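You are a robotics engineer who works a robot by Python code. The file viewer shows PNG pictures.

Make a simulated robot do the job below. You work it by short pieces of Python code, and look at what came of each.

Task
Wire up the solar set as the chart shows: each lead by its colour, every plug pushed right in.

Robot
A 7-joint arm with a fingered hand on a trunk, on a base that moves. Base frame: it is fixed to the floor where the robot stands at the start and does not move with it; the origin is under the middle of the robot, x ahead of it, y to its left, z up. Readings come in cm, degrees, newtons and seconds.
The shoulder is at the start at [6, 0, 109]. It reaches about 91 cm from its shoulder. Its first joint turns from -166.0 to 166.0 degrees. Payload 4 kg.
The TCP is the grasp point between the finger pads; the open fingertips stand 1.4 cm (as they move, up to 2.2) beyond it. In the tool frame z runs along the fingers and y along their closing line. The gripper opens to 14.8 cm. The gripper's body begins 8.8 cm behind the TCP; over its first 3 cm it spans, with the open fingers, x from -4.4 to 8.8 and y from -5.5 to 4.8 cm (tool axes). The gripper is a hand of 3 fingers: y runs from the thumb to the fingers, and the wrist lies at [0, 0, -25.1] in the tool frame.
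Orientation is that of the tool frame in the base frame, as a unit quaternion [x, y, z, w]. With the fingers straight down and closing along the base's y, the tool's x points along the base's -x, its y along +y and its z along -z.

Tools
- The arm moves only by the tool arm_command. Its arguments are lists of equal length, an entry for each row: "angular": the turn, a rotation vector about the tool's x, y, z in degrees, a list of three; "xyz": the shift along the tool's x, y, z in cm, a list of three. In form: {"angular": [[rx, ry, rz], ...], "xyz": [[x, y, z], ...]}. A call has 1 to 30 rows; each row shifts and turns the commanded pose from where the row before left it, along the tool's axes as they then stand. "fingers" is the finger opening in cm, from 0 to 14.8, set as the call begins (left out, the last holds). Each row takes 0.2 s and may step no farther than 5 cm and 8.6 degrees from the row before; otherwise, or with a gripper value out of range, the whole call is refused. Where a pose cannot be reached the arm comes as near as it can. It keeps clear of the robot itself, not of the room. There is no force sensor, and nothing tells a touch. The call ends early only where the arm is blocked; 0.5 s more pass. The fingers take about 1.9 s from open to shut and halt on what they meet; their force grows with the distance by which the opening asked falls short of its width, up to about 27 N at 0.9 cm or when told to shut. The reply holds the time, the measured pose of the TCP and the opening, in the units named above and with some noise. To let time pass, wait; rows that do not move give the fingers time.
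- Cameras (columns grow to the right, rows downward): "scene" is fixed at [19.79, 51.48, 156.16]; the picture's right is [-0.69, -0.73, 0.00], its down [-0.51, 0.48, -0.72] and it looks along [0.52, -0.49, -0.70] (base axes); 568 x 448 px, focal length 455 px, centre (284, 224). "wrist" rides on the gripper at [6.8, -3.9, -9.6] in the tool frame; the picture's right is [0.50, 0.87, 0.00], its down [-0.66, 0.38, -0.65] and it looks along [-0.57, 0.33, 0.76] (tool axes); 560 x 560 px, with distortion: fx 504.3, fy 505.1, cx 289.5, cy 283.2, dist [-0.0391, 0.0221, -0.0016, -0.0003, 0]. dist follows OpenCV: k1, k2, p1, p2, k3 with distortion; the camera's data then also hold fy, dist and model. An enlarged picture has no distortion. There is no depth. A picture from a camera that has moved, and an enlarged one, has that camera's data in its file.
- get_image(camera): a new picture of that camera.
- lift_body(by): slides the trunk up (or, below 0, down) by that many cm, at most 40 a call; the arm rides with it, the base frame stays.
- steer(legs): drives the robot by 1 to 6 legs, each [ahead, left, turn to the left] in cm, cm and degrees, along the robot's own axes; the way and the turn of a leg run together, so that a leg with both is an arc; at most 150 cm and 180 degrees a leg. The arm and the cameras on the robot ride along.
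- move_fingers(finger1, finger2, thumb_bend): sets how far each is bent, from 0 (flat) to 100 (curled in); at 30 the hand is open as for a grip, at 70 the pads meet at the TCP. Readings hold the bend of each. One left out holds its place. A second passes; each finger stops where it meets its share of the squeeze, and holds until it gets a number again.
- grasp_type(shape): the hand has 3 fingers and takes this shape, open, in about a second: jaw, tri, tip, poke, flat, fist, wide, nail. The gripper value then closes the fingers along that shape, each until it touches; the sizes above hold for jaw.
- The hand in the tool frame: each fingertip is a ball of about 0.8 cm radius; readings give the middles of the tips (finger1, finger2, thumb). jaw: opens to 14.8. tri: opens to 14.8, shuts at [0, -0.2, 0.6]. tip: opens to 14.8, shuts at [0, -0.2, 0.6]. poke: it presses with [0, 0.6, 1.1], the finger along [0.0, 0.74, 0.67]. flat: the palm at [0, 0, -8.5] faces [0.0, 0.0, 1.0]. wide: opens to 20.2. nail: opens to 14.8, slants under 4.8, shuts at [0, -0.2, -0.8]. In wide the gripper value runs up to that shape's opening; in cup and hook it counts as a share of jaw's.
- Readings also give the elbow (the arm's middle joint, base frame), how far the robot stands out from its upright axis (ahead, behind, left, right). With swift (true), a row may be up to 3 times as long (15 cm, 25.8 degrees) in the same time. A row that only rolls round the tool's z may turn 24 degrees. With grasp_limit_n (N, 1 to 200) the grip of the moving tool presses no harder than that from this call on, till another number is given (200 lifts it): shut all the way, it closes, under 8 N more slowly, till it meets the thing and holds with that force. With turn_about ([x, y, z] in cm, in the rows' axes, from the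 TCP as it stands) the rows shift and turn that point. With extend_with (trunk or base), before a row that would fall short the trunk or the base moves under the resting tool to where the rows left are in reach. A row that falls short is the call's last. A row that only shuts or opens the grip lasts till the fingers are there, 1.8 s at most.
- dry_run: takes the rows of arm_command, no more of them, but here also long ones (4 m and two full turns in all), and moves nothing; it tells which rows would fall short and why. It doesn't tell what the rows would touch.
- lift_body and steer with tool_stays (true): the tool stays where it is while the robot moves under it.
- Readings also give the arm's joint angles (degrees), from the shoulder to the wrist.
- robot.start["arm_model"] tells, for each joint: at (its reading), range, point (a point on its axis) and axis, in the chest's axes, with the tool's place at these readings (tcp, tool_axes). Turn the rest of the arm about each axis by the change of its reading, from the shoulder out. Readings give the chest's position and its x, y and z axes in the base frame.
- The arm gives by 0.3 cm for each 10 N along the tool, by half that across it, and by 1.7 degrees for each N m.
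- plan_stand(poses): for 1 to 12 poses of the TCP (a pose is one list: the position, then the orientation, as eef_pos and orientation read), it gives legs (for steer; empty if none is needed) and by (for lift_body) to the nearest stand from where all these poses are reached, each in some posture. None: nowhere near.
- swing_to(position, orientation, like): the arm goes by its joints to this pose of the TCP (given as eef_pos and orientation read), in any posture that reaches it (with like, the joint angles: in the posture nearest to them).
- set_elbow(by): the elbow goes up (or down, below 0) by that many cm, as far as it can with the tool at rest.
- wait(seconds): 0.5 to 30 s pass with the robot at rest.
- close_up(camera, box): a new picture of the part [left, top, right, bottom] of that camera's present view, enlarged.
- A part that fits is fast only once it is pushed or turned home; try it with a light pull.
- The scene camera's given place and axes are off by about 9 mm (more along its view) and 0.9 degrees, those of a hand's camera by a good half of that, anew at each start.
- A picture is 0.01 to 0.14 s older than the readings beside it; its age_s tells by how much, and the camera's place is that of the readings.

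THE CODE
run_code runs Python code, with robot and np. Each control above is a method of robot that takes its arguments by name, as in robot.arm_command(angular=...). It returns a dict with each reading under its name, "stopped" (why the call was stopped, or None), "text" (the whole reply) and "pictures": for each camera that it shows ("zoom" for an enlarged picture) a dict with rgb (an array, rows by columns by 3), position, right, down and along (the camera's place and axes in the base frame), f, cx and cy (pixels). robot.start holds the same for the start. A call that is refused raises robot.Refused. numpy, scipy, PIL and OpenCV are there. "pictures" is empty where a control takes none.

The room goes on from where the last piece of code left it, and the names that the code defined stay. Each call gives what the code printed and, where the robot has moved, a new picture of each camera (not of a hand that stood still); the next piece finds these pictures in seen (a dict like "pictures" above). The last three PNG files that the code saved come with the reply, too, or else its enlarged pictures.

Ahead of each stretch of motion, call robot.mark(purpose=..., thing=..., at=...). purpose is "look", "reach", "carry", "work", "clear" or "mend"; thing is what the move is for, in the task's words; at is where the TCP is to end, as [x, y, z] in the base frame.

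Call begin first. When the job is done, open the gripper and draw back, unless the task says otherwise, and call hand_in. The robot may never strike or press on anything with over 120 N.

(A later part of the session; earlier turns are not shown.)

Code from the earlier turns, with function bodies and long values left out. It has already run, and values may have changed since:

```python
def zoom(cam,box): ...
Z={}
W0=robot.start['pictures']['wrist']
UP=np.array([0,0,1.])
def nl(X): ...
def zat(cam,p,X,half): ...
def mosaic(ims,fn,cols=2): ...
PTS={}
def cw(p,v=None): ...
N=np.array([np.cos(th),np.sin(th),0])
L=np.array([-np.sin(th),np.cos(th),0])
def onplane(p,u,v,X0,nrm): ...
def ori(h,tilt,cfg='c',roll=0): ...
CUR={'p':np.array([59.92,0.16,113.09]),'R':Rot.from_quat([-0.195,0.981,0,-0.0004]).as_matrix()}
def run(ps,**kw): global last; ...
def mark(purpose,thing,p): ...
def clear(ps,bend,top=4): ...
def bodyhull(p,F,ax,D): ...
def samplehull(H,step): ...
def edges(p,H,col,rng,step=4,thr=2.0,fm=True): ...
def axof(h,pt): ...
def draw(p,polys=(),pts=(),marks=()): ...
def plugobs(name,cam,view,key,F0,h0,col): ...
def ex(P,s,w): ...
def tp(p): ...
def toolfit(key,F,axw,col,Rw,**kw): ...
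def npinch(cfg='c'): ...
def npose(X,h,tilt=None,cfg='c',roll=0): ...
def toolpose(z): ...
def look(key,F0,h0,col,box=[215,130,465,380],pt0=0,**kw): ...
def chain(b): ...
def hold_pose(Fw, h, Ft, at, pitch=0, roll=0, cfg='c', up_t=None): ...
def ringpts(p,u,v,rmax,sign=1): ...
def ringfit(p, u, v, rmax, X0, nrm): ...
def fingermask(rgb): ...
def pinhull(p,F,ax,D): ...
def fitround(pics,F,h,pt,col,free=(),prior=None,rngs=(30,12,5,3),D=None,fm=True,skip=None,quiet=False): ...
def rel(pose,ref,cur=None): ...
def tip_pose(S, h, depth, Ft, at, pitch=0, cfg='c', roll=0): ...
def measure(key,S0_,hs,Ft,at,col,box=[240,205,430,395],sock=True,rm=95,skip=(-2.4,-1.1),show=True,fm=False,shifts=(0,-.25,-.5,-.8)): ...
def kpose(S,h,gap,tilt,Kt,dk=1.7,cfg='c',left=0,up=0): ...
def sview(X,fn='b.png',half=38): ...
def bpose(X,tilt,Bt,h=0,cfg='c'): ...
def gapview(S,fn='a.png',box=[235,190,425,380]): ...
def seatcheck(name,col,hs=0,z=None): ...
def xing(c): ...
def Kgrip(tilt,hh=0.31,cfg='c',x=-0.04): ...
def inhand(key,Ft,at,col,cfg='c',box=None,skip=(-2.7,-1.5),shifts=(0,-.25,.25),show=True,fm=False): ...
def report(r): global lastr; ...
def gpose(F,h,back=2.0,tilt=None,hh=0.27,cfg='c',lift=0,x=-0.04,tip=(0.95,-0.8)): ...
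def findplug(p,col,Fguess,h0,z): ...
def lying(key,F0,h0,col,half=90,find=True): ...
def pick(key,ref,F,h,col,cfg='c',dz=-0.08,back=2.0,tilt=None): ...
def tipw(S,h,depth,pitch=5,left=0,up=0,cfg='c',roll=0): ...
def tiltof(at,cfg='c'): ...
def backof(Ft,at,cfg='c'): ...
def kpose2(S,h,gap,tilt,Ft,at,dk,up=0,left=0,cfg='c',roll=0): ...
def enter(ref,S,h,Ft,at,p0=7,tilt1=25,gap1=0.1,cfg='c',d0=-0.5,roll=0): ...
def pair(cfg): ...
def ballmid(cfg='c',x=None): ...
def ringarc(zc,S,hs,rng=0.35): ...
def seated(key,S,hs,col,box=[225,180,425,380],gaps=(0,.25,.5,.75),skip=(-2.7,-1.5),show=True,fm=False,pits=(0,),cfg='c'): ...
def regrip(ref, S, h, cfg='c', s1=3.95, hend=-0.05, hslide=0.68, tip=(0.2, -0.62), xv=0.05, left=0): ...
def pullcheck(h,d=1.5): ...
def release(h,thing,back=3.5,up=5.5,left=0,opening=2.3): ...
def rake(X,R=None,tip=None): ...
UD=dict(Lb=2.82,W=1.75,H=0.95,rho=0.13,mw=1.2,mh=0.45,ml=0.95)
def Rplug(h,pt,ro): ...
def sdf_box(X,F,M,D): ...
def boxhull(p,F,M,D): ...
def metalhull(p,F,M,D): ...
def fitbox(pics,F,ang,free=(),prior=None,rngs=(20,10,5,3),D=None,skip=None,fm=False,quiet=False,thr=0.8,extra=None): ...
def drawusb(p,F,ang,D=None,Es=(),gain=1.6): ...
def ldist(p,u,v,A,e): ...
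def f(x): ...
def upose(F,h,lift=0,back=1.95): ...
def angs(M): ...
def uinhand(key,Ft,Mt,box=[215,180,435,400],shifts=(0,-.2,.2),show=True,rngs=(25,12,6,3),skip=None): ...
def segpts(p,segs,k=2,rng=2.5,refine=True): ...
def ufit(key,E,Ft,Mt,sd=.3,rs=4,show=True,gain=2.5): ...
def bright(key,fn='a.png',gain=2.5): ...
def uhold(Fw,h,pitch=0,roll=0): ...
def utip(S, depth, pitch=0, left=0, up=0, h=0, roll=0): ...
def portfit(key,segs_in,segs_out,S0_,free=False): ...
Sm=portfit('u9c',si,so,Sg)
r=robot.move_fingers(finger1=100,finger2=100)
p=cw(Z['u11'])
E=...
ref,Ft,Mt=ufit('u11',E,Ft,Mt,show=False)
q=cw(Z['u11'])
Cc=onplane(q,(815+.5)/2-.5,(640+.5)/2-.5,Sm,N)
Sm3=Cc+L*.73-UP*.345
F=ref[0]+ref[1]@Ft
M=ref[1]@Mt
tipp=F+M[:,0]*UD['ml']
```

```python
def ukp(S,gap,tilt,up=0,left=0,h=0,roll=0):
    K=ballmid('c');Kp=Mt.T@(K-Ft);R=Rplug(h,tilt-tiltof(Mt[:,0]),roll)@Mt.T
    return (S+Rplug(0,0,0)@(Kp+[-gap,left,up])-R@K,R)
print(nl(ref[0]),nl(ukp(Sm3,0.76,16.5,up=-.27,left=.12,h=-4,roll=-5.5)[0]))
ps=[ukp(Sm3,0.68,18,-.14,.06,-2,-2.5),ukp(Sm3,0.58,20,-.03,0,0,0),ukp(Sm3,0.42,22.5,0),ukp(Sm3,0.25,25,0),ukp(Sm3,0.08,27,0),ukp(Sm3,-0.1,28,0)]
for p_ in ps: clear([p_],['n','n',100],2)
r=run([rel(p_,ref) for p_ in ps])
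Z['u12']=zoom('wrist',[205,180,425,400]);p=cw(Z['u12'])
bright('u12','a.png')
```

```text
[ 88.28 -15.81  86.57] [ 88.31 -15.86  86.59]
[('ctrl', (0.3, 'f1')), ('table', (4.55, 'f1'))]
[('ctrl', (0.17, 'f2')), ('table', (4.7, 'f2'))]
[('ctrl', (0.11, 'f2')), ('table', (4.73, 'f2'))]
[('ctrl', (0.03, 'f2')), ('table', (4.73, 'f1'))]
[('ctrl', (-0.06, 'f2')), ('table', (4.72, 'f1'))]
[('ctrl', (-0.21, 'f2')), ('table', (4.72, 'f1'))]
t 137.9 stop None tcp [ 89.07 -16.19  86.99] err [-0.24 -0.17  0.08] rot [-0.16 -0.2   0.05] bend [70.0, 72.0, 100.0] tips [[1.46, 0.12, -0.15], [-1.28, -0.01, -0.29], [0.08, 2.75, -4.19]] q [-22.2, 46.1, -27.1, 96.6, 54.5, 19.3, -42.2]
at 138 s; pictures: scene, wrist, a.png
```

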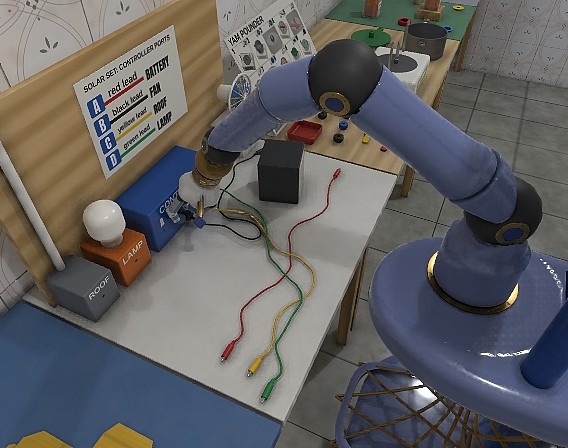

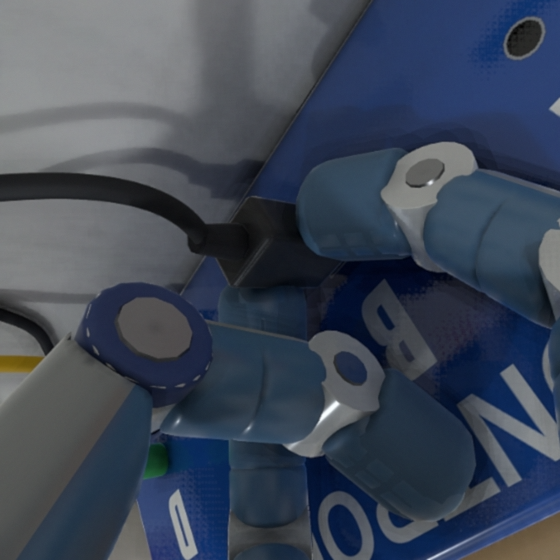

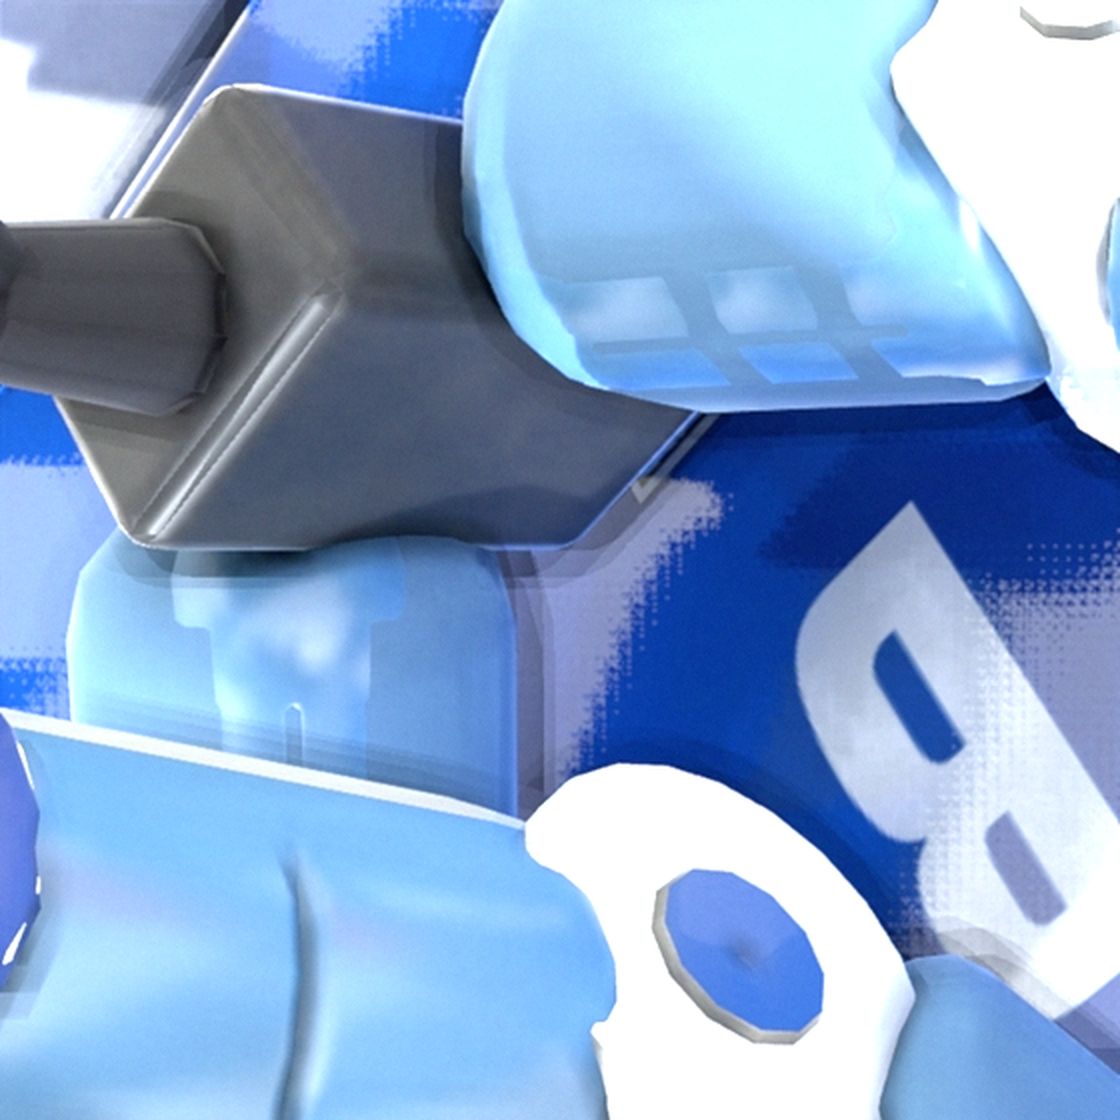

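```python
E=segpts(Z['u12'],[(135,208,212,95),(245,86,460,121),(58,402,122,526),(150,548,310,550),(490,550,555,549),(578,537,690,416)])
Pw,Rw=toolpose(Z['u12'])
ref,Ft,Mt=ufit('u12',E,Rw.T@(Sm3-N*.4-Pw),Rw.T@Rplug(0,0,0),show=False)
q=cw(Z['u12']);Cc=onplane(q,(639+.5)/2-.5,(501+.5)/2-.5,Sm,N);Sm3=Cc+L*.73-UP*.345;print('port',nl(Sm3),nl(Sm))
F=ref[0]+ref[1]@Ft;M=ref[1]@Mt;tipp=F+M[:,0]*UD['ml']
print('tip rel',nl(tipp-Sm3),'front',nl(F-Sm3))
for t in lastr['fingertips'][:2]: print('ball in plug',Mt.T@(np.array(t)-Ft))
mosaic([Z['u12_im']],'a.png',1)
z=sview(Sm,half=25)
```

```text
med 3.17 F [ 90.72 -16.08  86.57] ang [ 0.  0. -0.] in hand [-0.17  1.18  1.16] [-0.04  0.88  0.47] tilt 28.1 below 0.69 back 1.66 side -0.21 sd [0.01 0.   0.01 0.   0.   2.  ]
port [ 91.07 -15.87  86.6 ] [ 91.07 -15.89  86.53]
tip rel [ 0.61 -0.21 -0.04] front [-0.34 -0.21 -0.04]
ball in plug [-1.62  1.58  0.65]
ball in plug [-1.7  -1.16  0.73]
at 138 s; pictures: a.png, b.png
```

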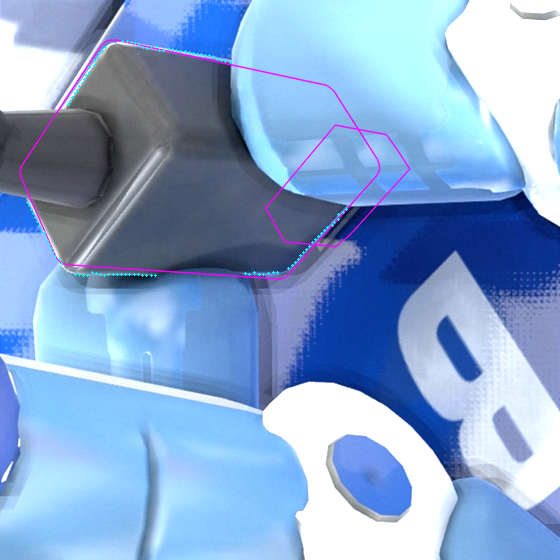

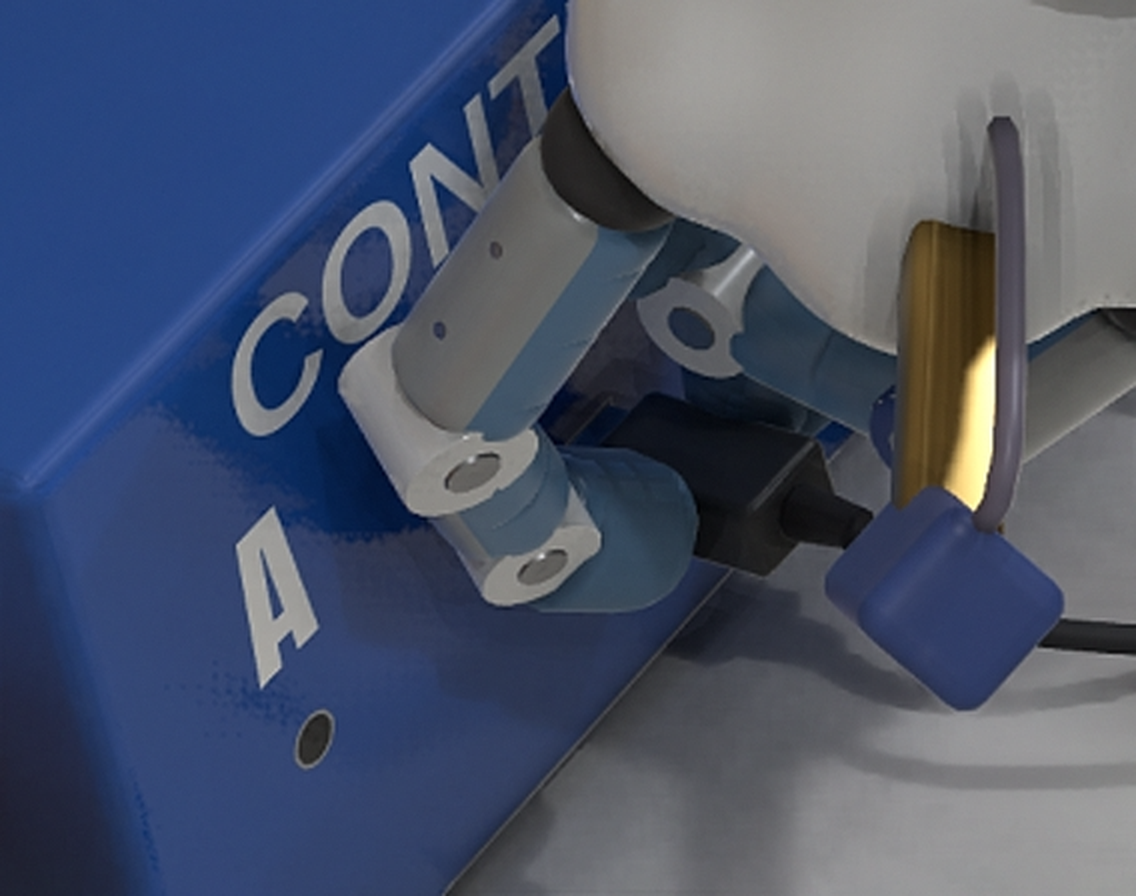

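```python
ref,Ft,Mt=ufit('u12',E,Rw.T@(Sm3-N*.4-Pw),Rw.T@Rplug(1,1,1),show=False)
F=ref[0]+ref[1]@Ft;M=ref[1]@Mt;tipp=F+M[:,0]*UD['ml']
print('tip rel',nl(tipp-Sm3),'front',nl(F-Sm3))
for t in lastr['fingertips'][:2]: print('ball in plug',Mt.T@(np.array(t)-Ft))
mosaic([Z['u12_im']],'a.png',1)
```

```text
med 0.52 F [ 90.51 -15.91  86.66] ang [-1.19 -4.92  1.09] in hand [0.   1.04 0.98] [-0.06  0.84  0.54] tilt 33.0 below 0.47 back 1.48 side -0.02 sd [0.01 0.01 0.01 0.14 0.08 0.24]
tip rel [ 0.39 -0.06 -0.03] front [-0.56 -0.04  0.05]
ball in plug [-1.47  1.39  0.4 ]
ball in plug [-1.5  -1.35  0.54]
at 138 s; pictures: a.png
```

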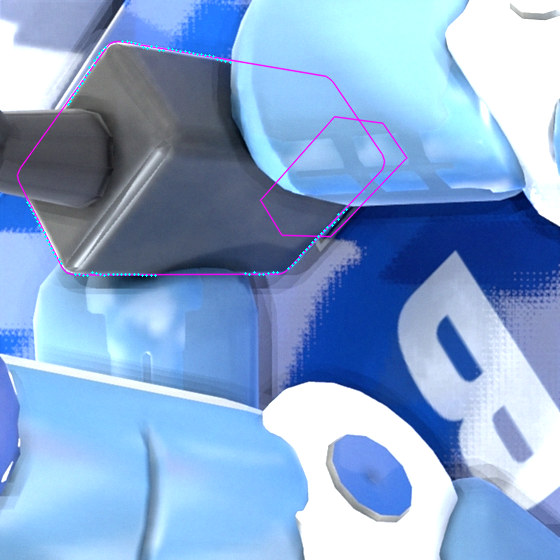

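```python
p0,R0=CUR['p'],CUR['R']
r=run([(p0-UP*.15,R0)],grasp_limit_n=30)
r=robot.move_fingers(finger1=100,finger2=100);report(r)
r=run([(p0-UP*.17+N*d,R0) for d in(.2,.4,.6,.7)])
Z['u13']=zoom('wrist',[195,175,415,395]);p=cw(Z['u13'])
bright('u13','a.png')
z=sview(Sm,half=25)
```

```text
t 138.6 stop None tcp [ 89.25 -16.17  86.85] err [-0.06 -0.16  0.09] rot [ 0.03 -0.23 -0.07] bend [70.0, 71.0, 100.0] tips [[1.46, 0.12, -0.15], [-1.19, 0.16, -0.33], [0.02, 2.81, -4.11]] q [-22.0, 46.1, -26.7, 96.7, 54.8, 19.0, -42.5]
t 139.5 stop None tcp [ 89.34 -16.19  86.91] err [ 0.02 -0.18  0.15] rot [-0.06 -0.3  -0.09] bend [70.0, 71.0, 100.0] tips [[1.49, 0.11, 0.03], [-1.15, -0.12, -0.03], [0.02, 2.81, -4.11]] q [-22.0, 46.2, -26.8, 96.6, 54.8, 18.9, -42.4]
t 140.6 stop None tcp [ 89.68 -16.08  86.74] err [-0.33 -0.07  0.  ] rot [-0.05 -0.12 -0.02] bend [70.0, 72.0, 100.0] tips [[1.53, -0.14, -0.1], [-1.23, -0.33, -0.3], [0.02, 2.81, -4.11]] q [-22.2, 47.1, -27.3, 95.1, 54.2, 19.9, -41.5]
at 141 s; pictures: scene, wrist, a.png, b.png
```

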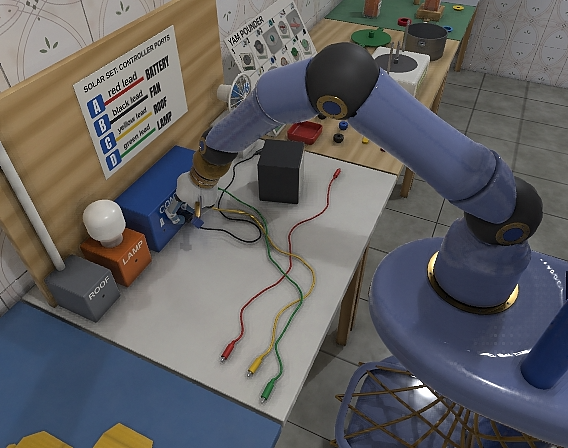

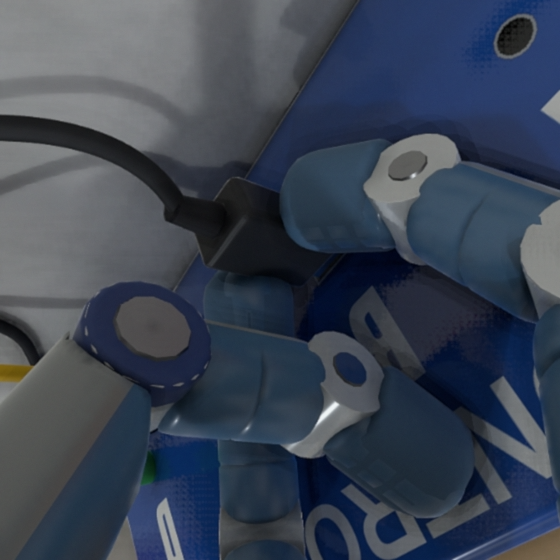

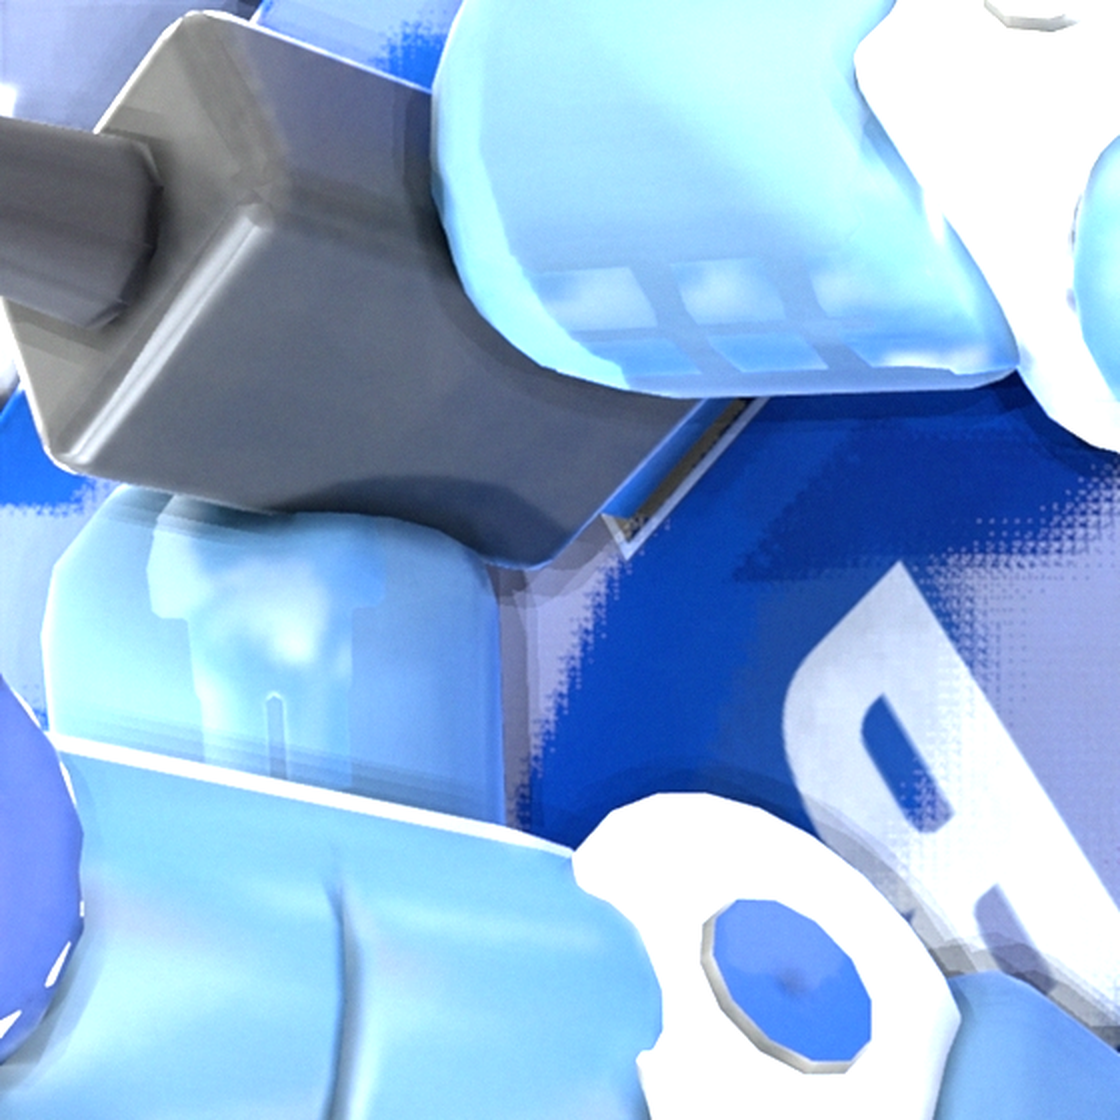

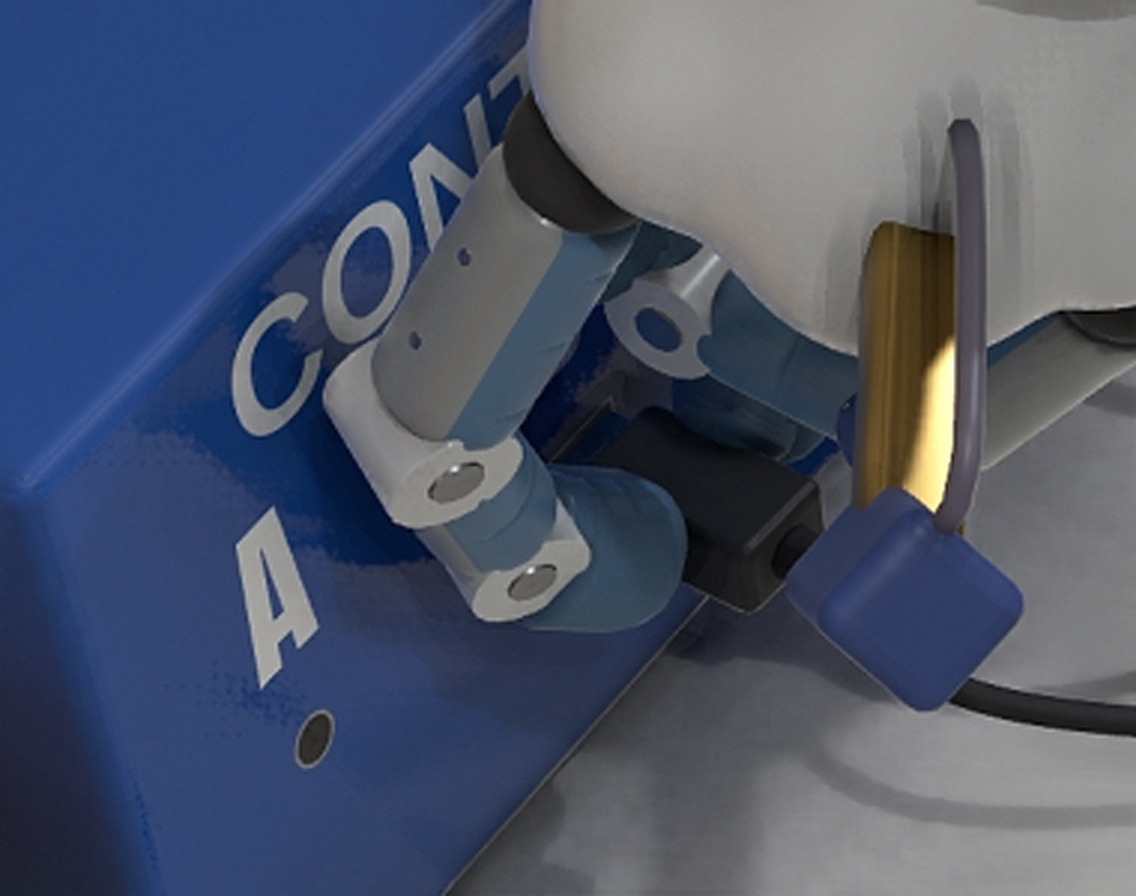

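```python
E=segpts(Z['u13'],[(96,128,180,20),(215,11,428,91),(3,305,44,442),(80,474,230,506),(480,560,525,568),(552,560,697,404)])
Pw,Rw=toolpose(Z['u13'])
ref,Ft,Mt=ufit('u13',E,Rw.T@(Sm3-N*.55-Pw),Rw.T@Rplug(1,4,1),show=False)
q=cw(Z['u13']);Cc=onplane(q,(627+.5)/2-.5,(559+.5)/2-.5,Sm,N);Sm3=Cc+L*.73-UP*.345;print('port',nl(Sm3),nl(Sm))
F=ref[0]+ref[1]@Ft;M=ref[1]@Mt;tipp=F+M[:,0]*UD['ml']
print('tip rel',nl(tipp-Sm3),'front',nl(F-Sm3))
for t in lastr['fingertips'][:2]: print('ball in plug',Mt.T@(np.array(t)-Ft))
mosaic([Z['u13_im']],'a.png',1)
```

```text
med 0.49 F [ 90.59 -16.01  86.44] ang [-2.54  6.36  1.03] in hand [-0.06  0.74  0.85] [-0.08  0.93  0.37] tilt 21.8 below 0.61 back 1.31 side -0.11 sd [0.01 0.01 0.   0.17 0.12 0.26]
port [ 91.07 -16.03  86.53] [ 91.07 -15.89  86.53]
tip rel [ 0.47 -0.02  0.01] front [-0.48  0.02 -0.1 ]
ball in plug [-1.3   1.5   0.54]
ball in plug [-1.32 -1.27  0.69]
at 141 s; pictures: a.png
```

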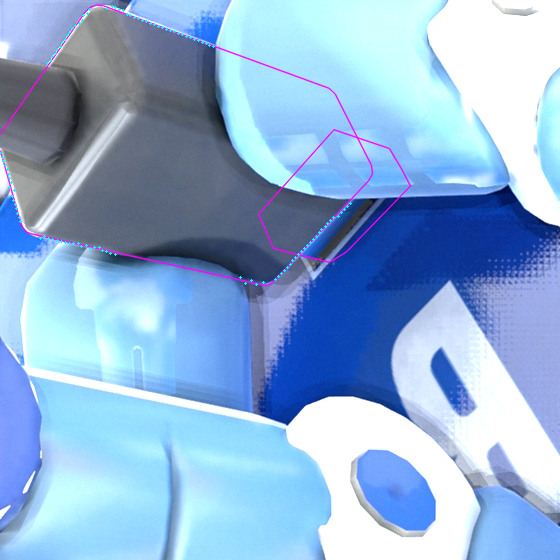

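```python
print(nl(ref[0]))
p0,R0=CUR['p'],CUR['R']
r=run([(p0-N*.45+UP*.12-L*.04,R0),(p0-N*.9+UP*.2-L*.08,R0)],grasp_limit_n=12)
r=robot.move_fingers(finger1=63,finger2=63);report(r)
Z['u14']=zoom('wrist',[205,180,425,400]);p=cw(Z['u14'])
bright('u14','a.png')
z=sview(Sm,half=25)
```

```text
[ 89.53 -15.99  86.84]
t 141.3 stop None tcp [ 89.31 -16.2   87.01] err [ 0.2  -0.11  0.07] rot [-0.12 -0.21 -0.1 ] bend [69.0, 72.0, 100.0] tips [[1.59, 0.11, 0.01], [-1.19, -0.24, -0.22], [-0.04, 2.64, -4.27]] q [-22.0, 45.9, -26.7, 96.7, 54.4, 19.0, -42.2]
t 142.6 stop None tcp [ 89.14 -16.13  86.95] err [ 0.02 -0.03  0.01] rot [-0.03 -0.14 -0.08] bend [66.0, 67.0, 100.0] tips [[1.75, 0.78, 0.08], [-1.5, 0.78, 0.19], [-0.06, 2.66, -4.17]] q [-22.0, 45.9, -26.7, 96.9, 54.4, 19.0, -42.2]
at 143 s; pictures: scene, wrist, a.png, b.png
```

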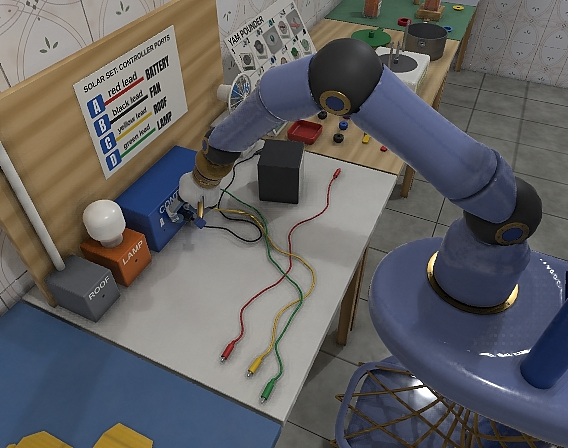

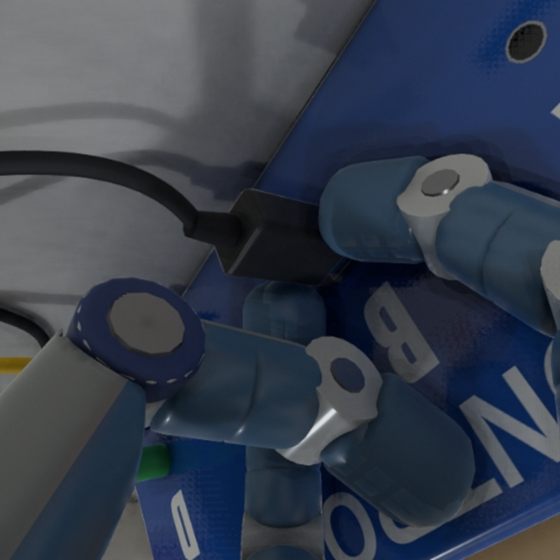

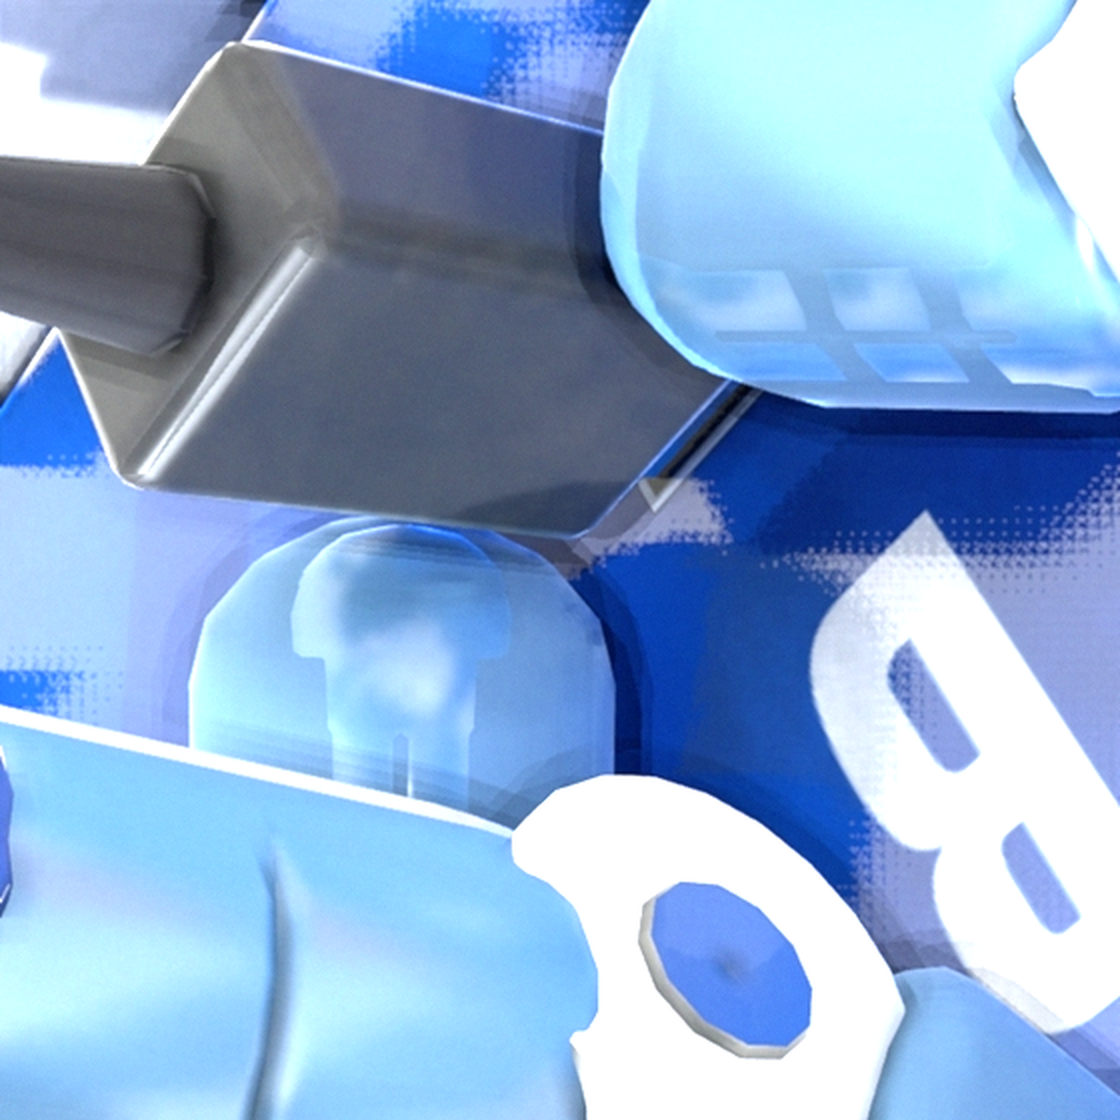

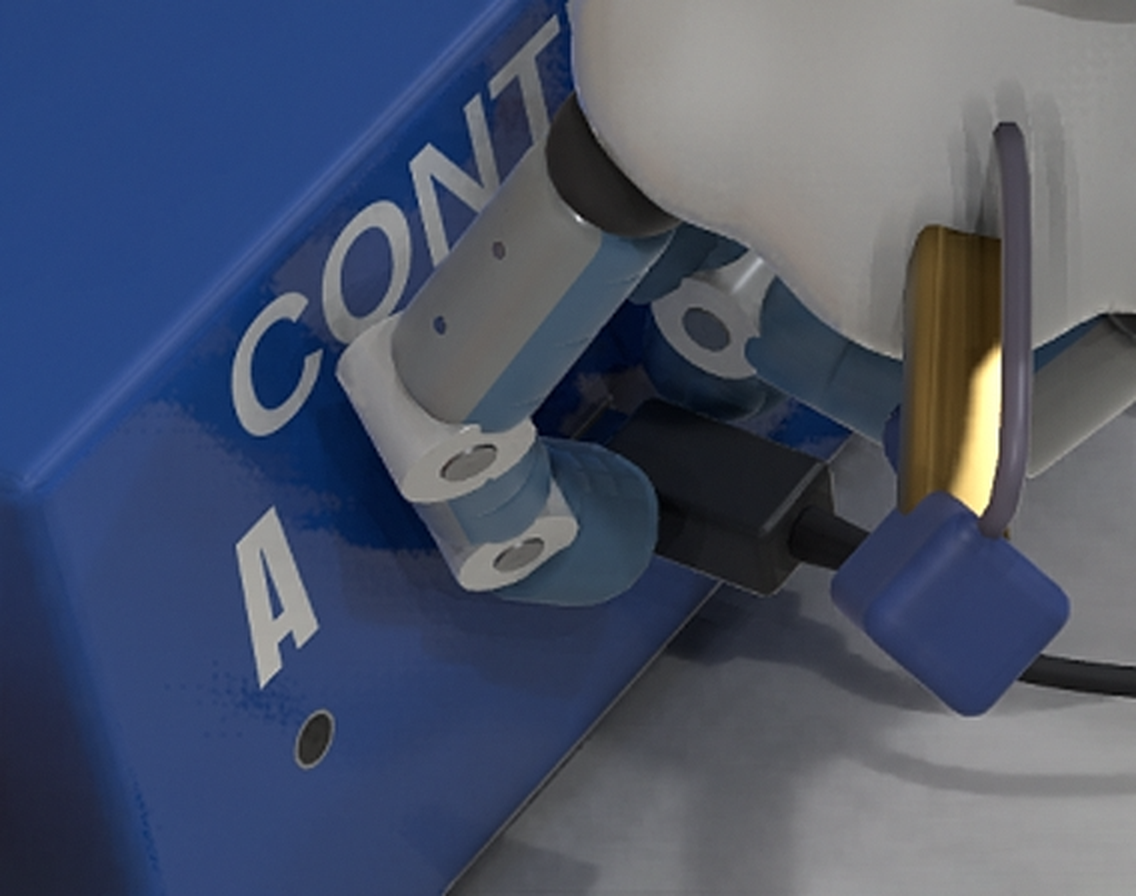

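```python
E=segpts(Z['u14'],[(148,160,220,52),(250,43,598,131),(62,338,114,468),(145,487,320,509),(480,527,565,536),(592,530,722,386)])
Pw,Rw=toolpose(Z['u14'])
ref,Ft,Mt=ufit('u14',E,Rw.T@(Sm3-N*.5-Pw),Rw.T@Rplug(-1,1,1),show=False)
q=cw(Z['u14']);Cc=onplane(q,(655+.5)/2-.5,(514+.5)/2-.5,Sm,N);Sm3=Cc+L*.73-UP*.345;print('port',nl(Sm3),nl(Sm),'tool',nl(Pw))
F=ref[0]+ref[1]@Ft;M=ref[1]@Mt;tipp=F+M[:,0]*UD['ml']
print('tip rel',nl(tipp-Sm3),'front',nl(F-Sm3))
for t in lastr['fingertips'][:2]: print('ball in plug',Mt.T@(np.array(t)-Ft))
mosaic([Z['u14_im']],'a.png',1)
Rs=ori(0,25);KS=np.array([0.03,0.65,0.2]);gs=(F-M[:,0]*3.5-Rs@KS,Rs);print(nl(gs[0]))
```

```text
med 0.34 F [ 90.57 -16.03  86.4 ] ang [0.19 3.06 2.91] in hand [-0.05  1.22  1.17] [-0.03  0.91  0.42] tilt 25.0 below 0.74 back 0.84 side -0.19 sd [0.01 0.   0.   0.09 0.09 0.18]
port [ 91.07 -16.02  86.43] [ 91.07 -15.89  86.53] tool [ 88.95 -16.03  86.86]
tip rel [ 0.46 -0.01  0.02] front [-0.49 -0.01 -0.03]
ball in plug [-0.91  1.81  0.71]
ball in plug [-0.76 -1.43  0.78]
[ 86.41 -16.07  86.12]
at 143 s; pictures: a.png
```

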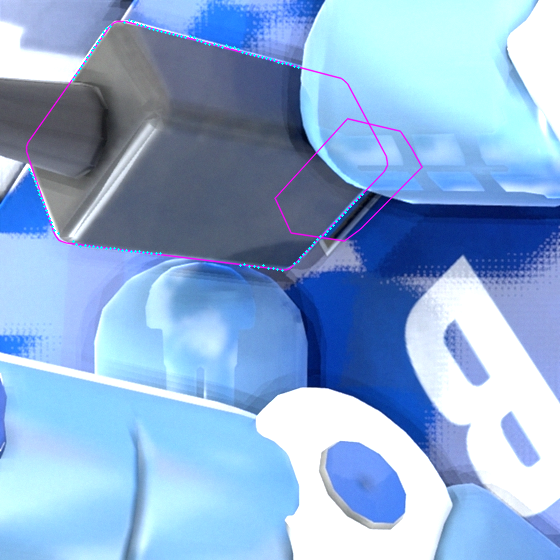

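```python
KS=np.array([-0.05,0.65,0.2]);gs=(F-M[:,0]*3.5-Rs@KS,Rs)
mark('reach','black lead, sleeve of the flat plug',gs[0])
wps=[(Pw-N*.7+UP*.12,Rw),(Pw-N*1.6+UP*.08,Rw),(gs[0]+UP*.3-N*.05,Rs),gs]
r=run([rel(w,ref) for w in wps])
Z['u15']=zoom('wrist',[225,170,475,420])
print(nl(toolpose(Z['u15'])[0]))
bright('u15','a.png',2.0)
```

```text
t 144.1 stop None tcp [ 86.6  -16.23  86.23] err [ 0.03 -0.17  0.03] rot [ 0.08 -0.03 -0.21] bend [62.0, 63.0, 100.0] tips [[1.98, 1.13, 0.66], [-1.83, 1.0, 0.65], [0.07, 2.81, -3.82]] q [-25.4, 45.3, -30.2, 100.1, 54.0, 21.2, -38.9]
[ 86.43 -16.16  86.1 ]
at 144 s; pictures: scene, wrist, a.png
```

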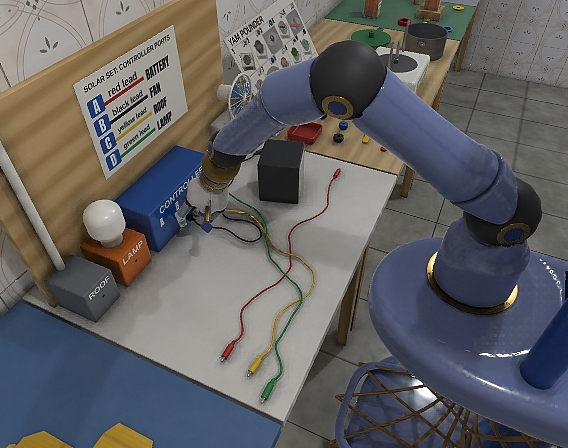

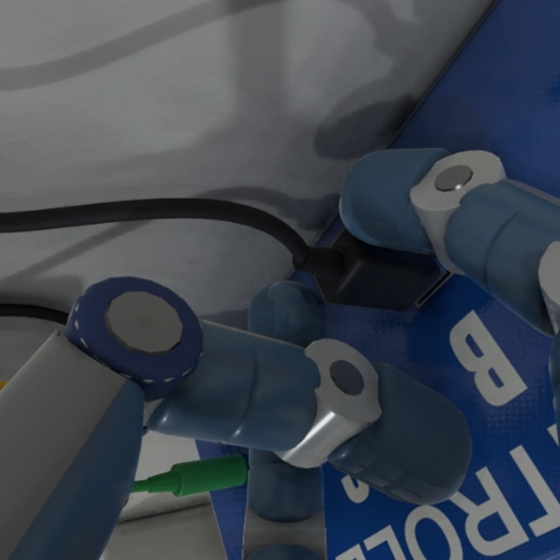

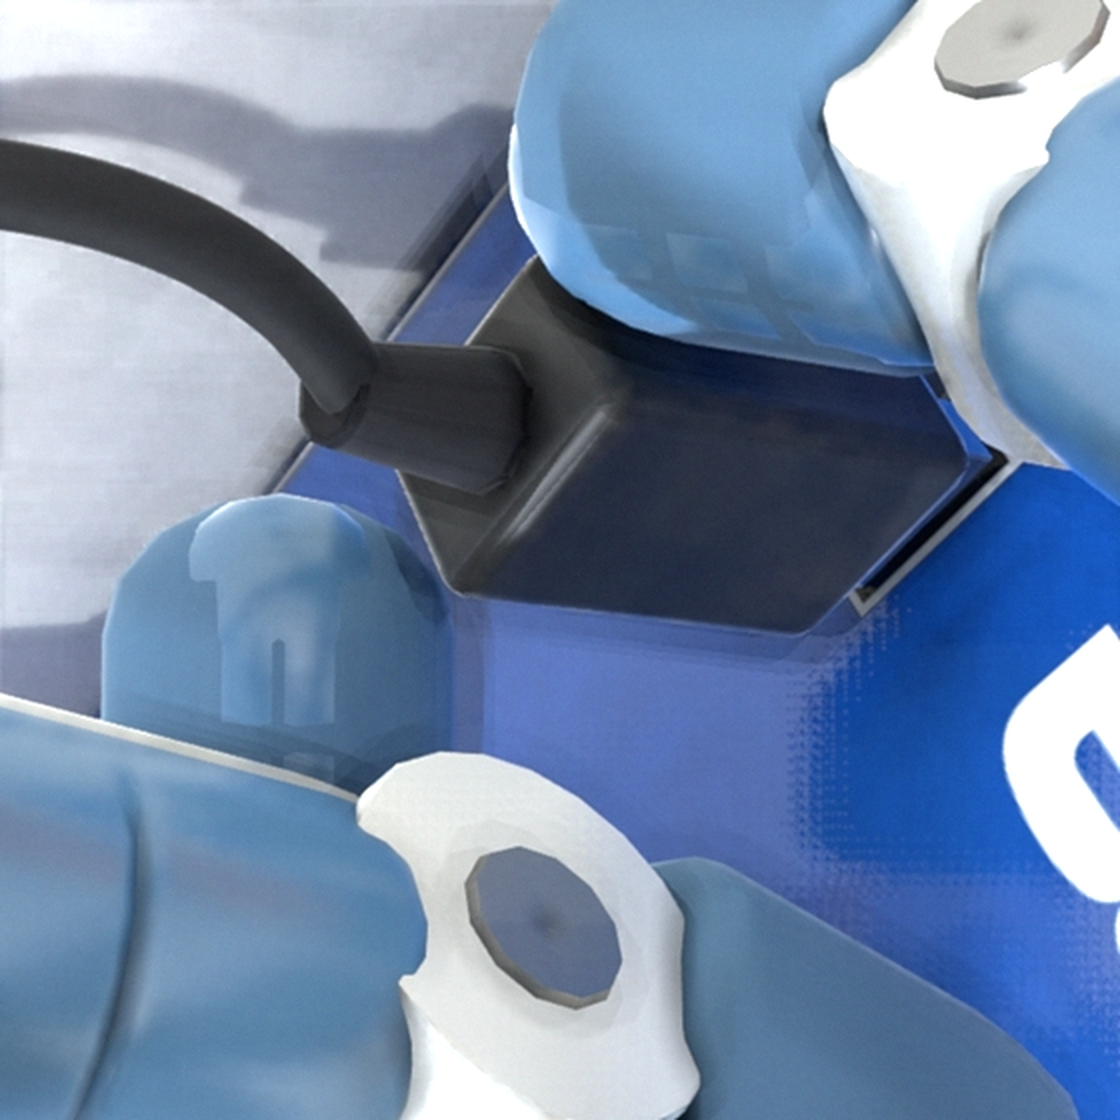

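```python
r=robot.move_fingers(finger1=100,finger2=100);report(r)
Z['u16']=zoom('wrist',[225,170,475,420]);Pw,Rw=toolpose(Z['u16'])
bright('u16','a.png',2.0)
for t in lastr['fingertips'][:2]: print('ball rel port',nl(Pw+Rw@np.array(t)-Sm3))
z=sview(Sm-N*2,half=25)
```

```text
t 145.3 stop None tcp [ 86.66 -16.29  86.23] err [ 0.09 -0.24  0.03] rot [ 0.01  0.06 -0.23] bend [70.0, 71.0, 100.0] tips [[1.07, 0.45, 0.33], [-0.88, 0.37, 0.07], [-0.01, 2.73, -4.05]] q [-25.4, 45.4, -30.2, 99.9, 54.0, 21.2, -38.8]
ball rel port [-3.99  0.92 -0.39]
ball rel port [-4.18 -1.03 -0.19]
at 145 s; pictures: scene, wrist, a.png, b.png
```

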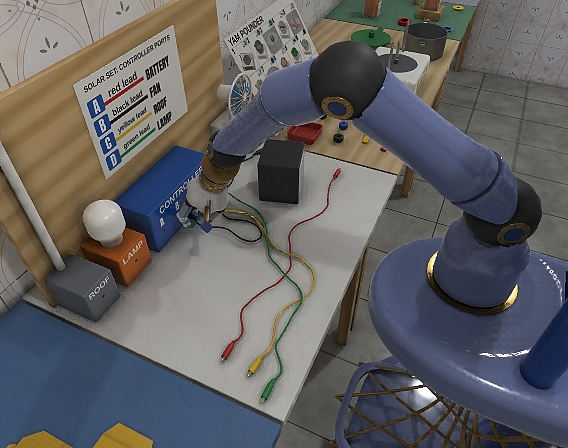

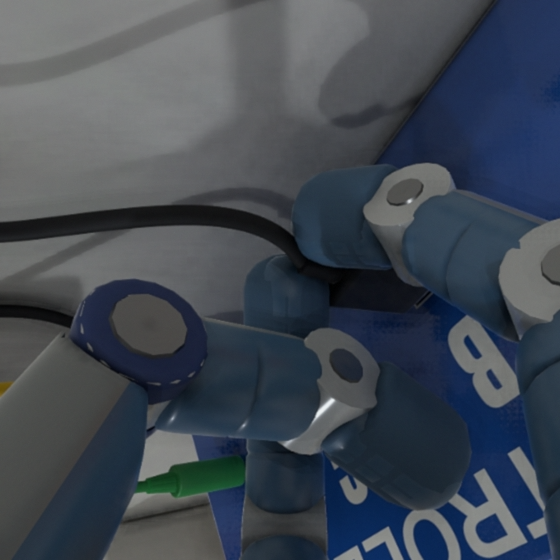

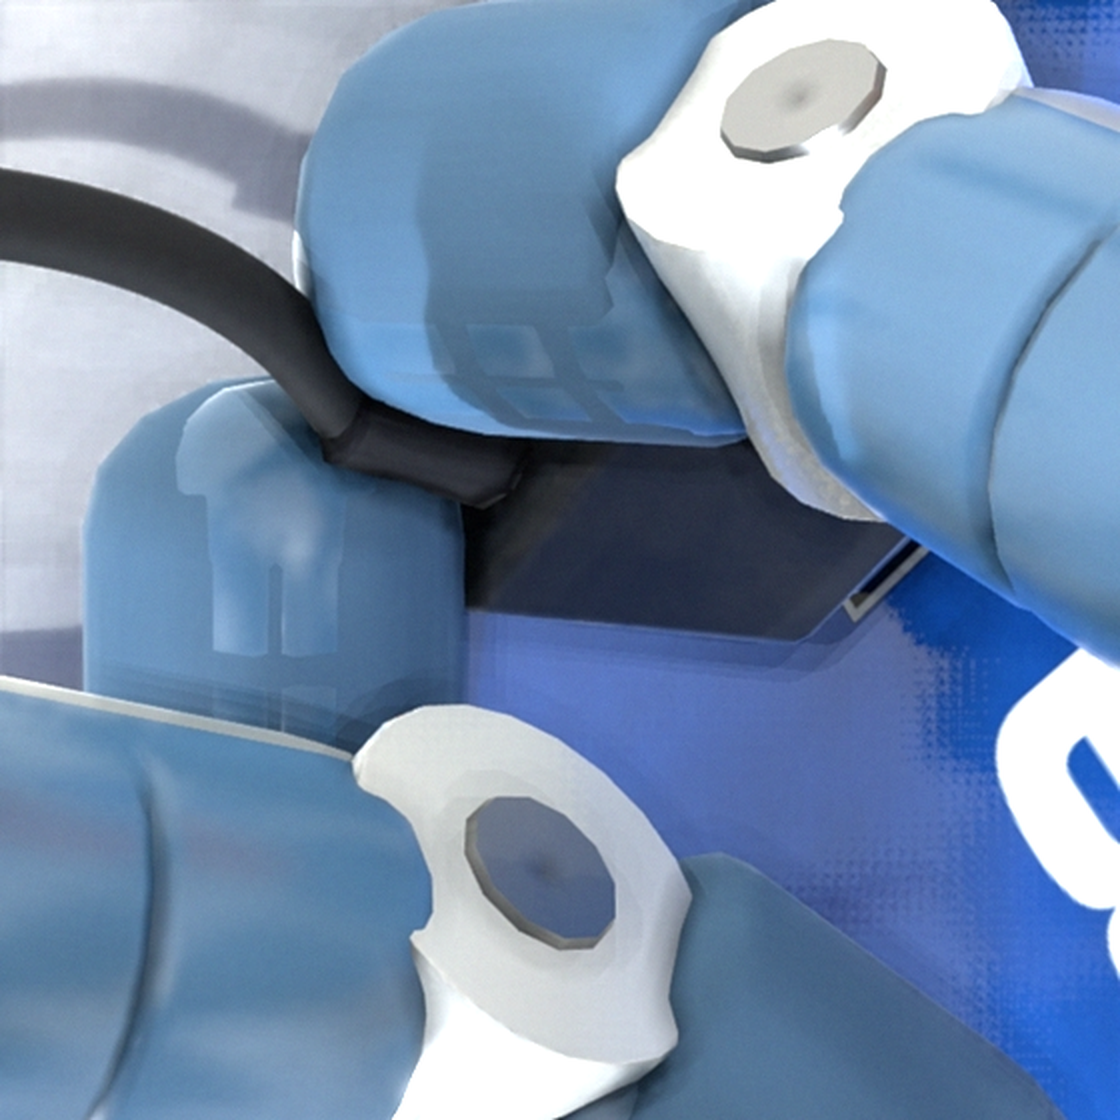

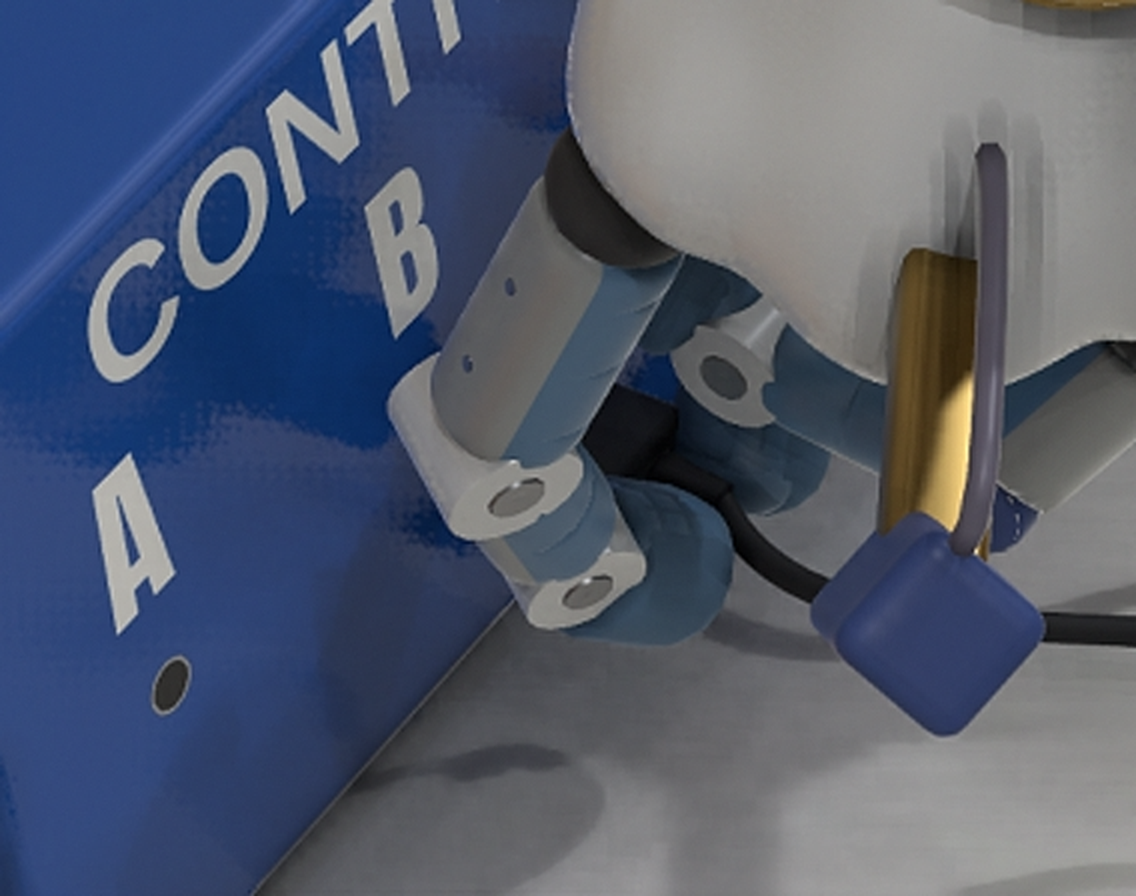

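```python
p0,R0=CUR['p'],CUR['R'];pe=p0+N*2.1+UP*.18+L*.05
mark('work','black lead, flat plug home in port B',pe)
r=run([(p0+N*d+UP*u+L*.05,R0) for d,u in((.25,.12),(.65,.18),(1.05,.18),(1.45,.18),(1.8,.18),(2.1,.18))])
Z['u17']=zoom('wrist',[215,170,435,390]);Pw,Rw=toolpose(Z['u17'])
bright('u17','a.png',2.0)
for t in lastr['fingertips'][:2]: print('ball rel port',nl(Pw+Rw@np.array(t)-Sm3))
z=sview(Sm-N*2,half=25)
```

```text
t 146.8 stop None tcp [ 88.12 -16.14  86.48] err [-0.55 -0.13  0.1 ] rot [ 0.03  0.24 -0.16] bend [72.0, 73.0, 100.0] tips [[1.09, -0.45, 0.08], [-0.85, -0.41, -0.12], [0.01, 2.82, -4.12]] q [-25.6, 47.7, -31.8, 95.5, 52.3, 24.4, -35.8]
ball rel port [-3.42  1.13 -0.12]
ball rel port [-3.47 -0.81  0.07]
at 147 s; pictures: scene, wrist, a.png, b.png
```

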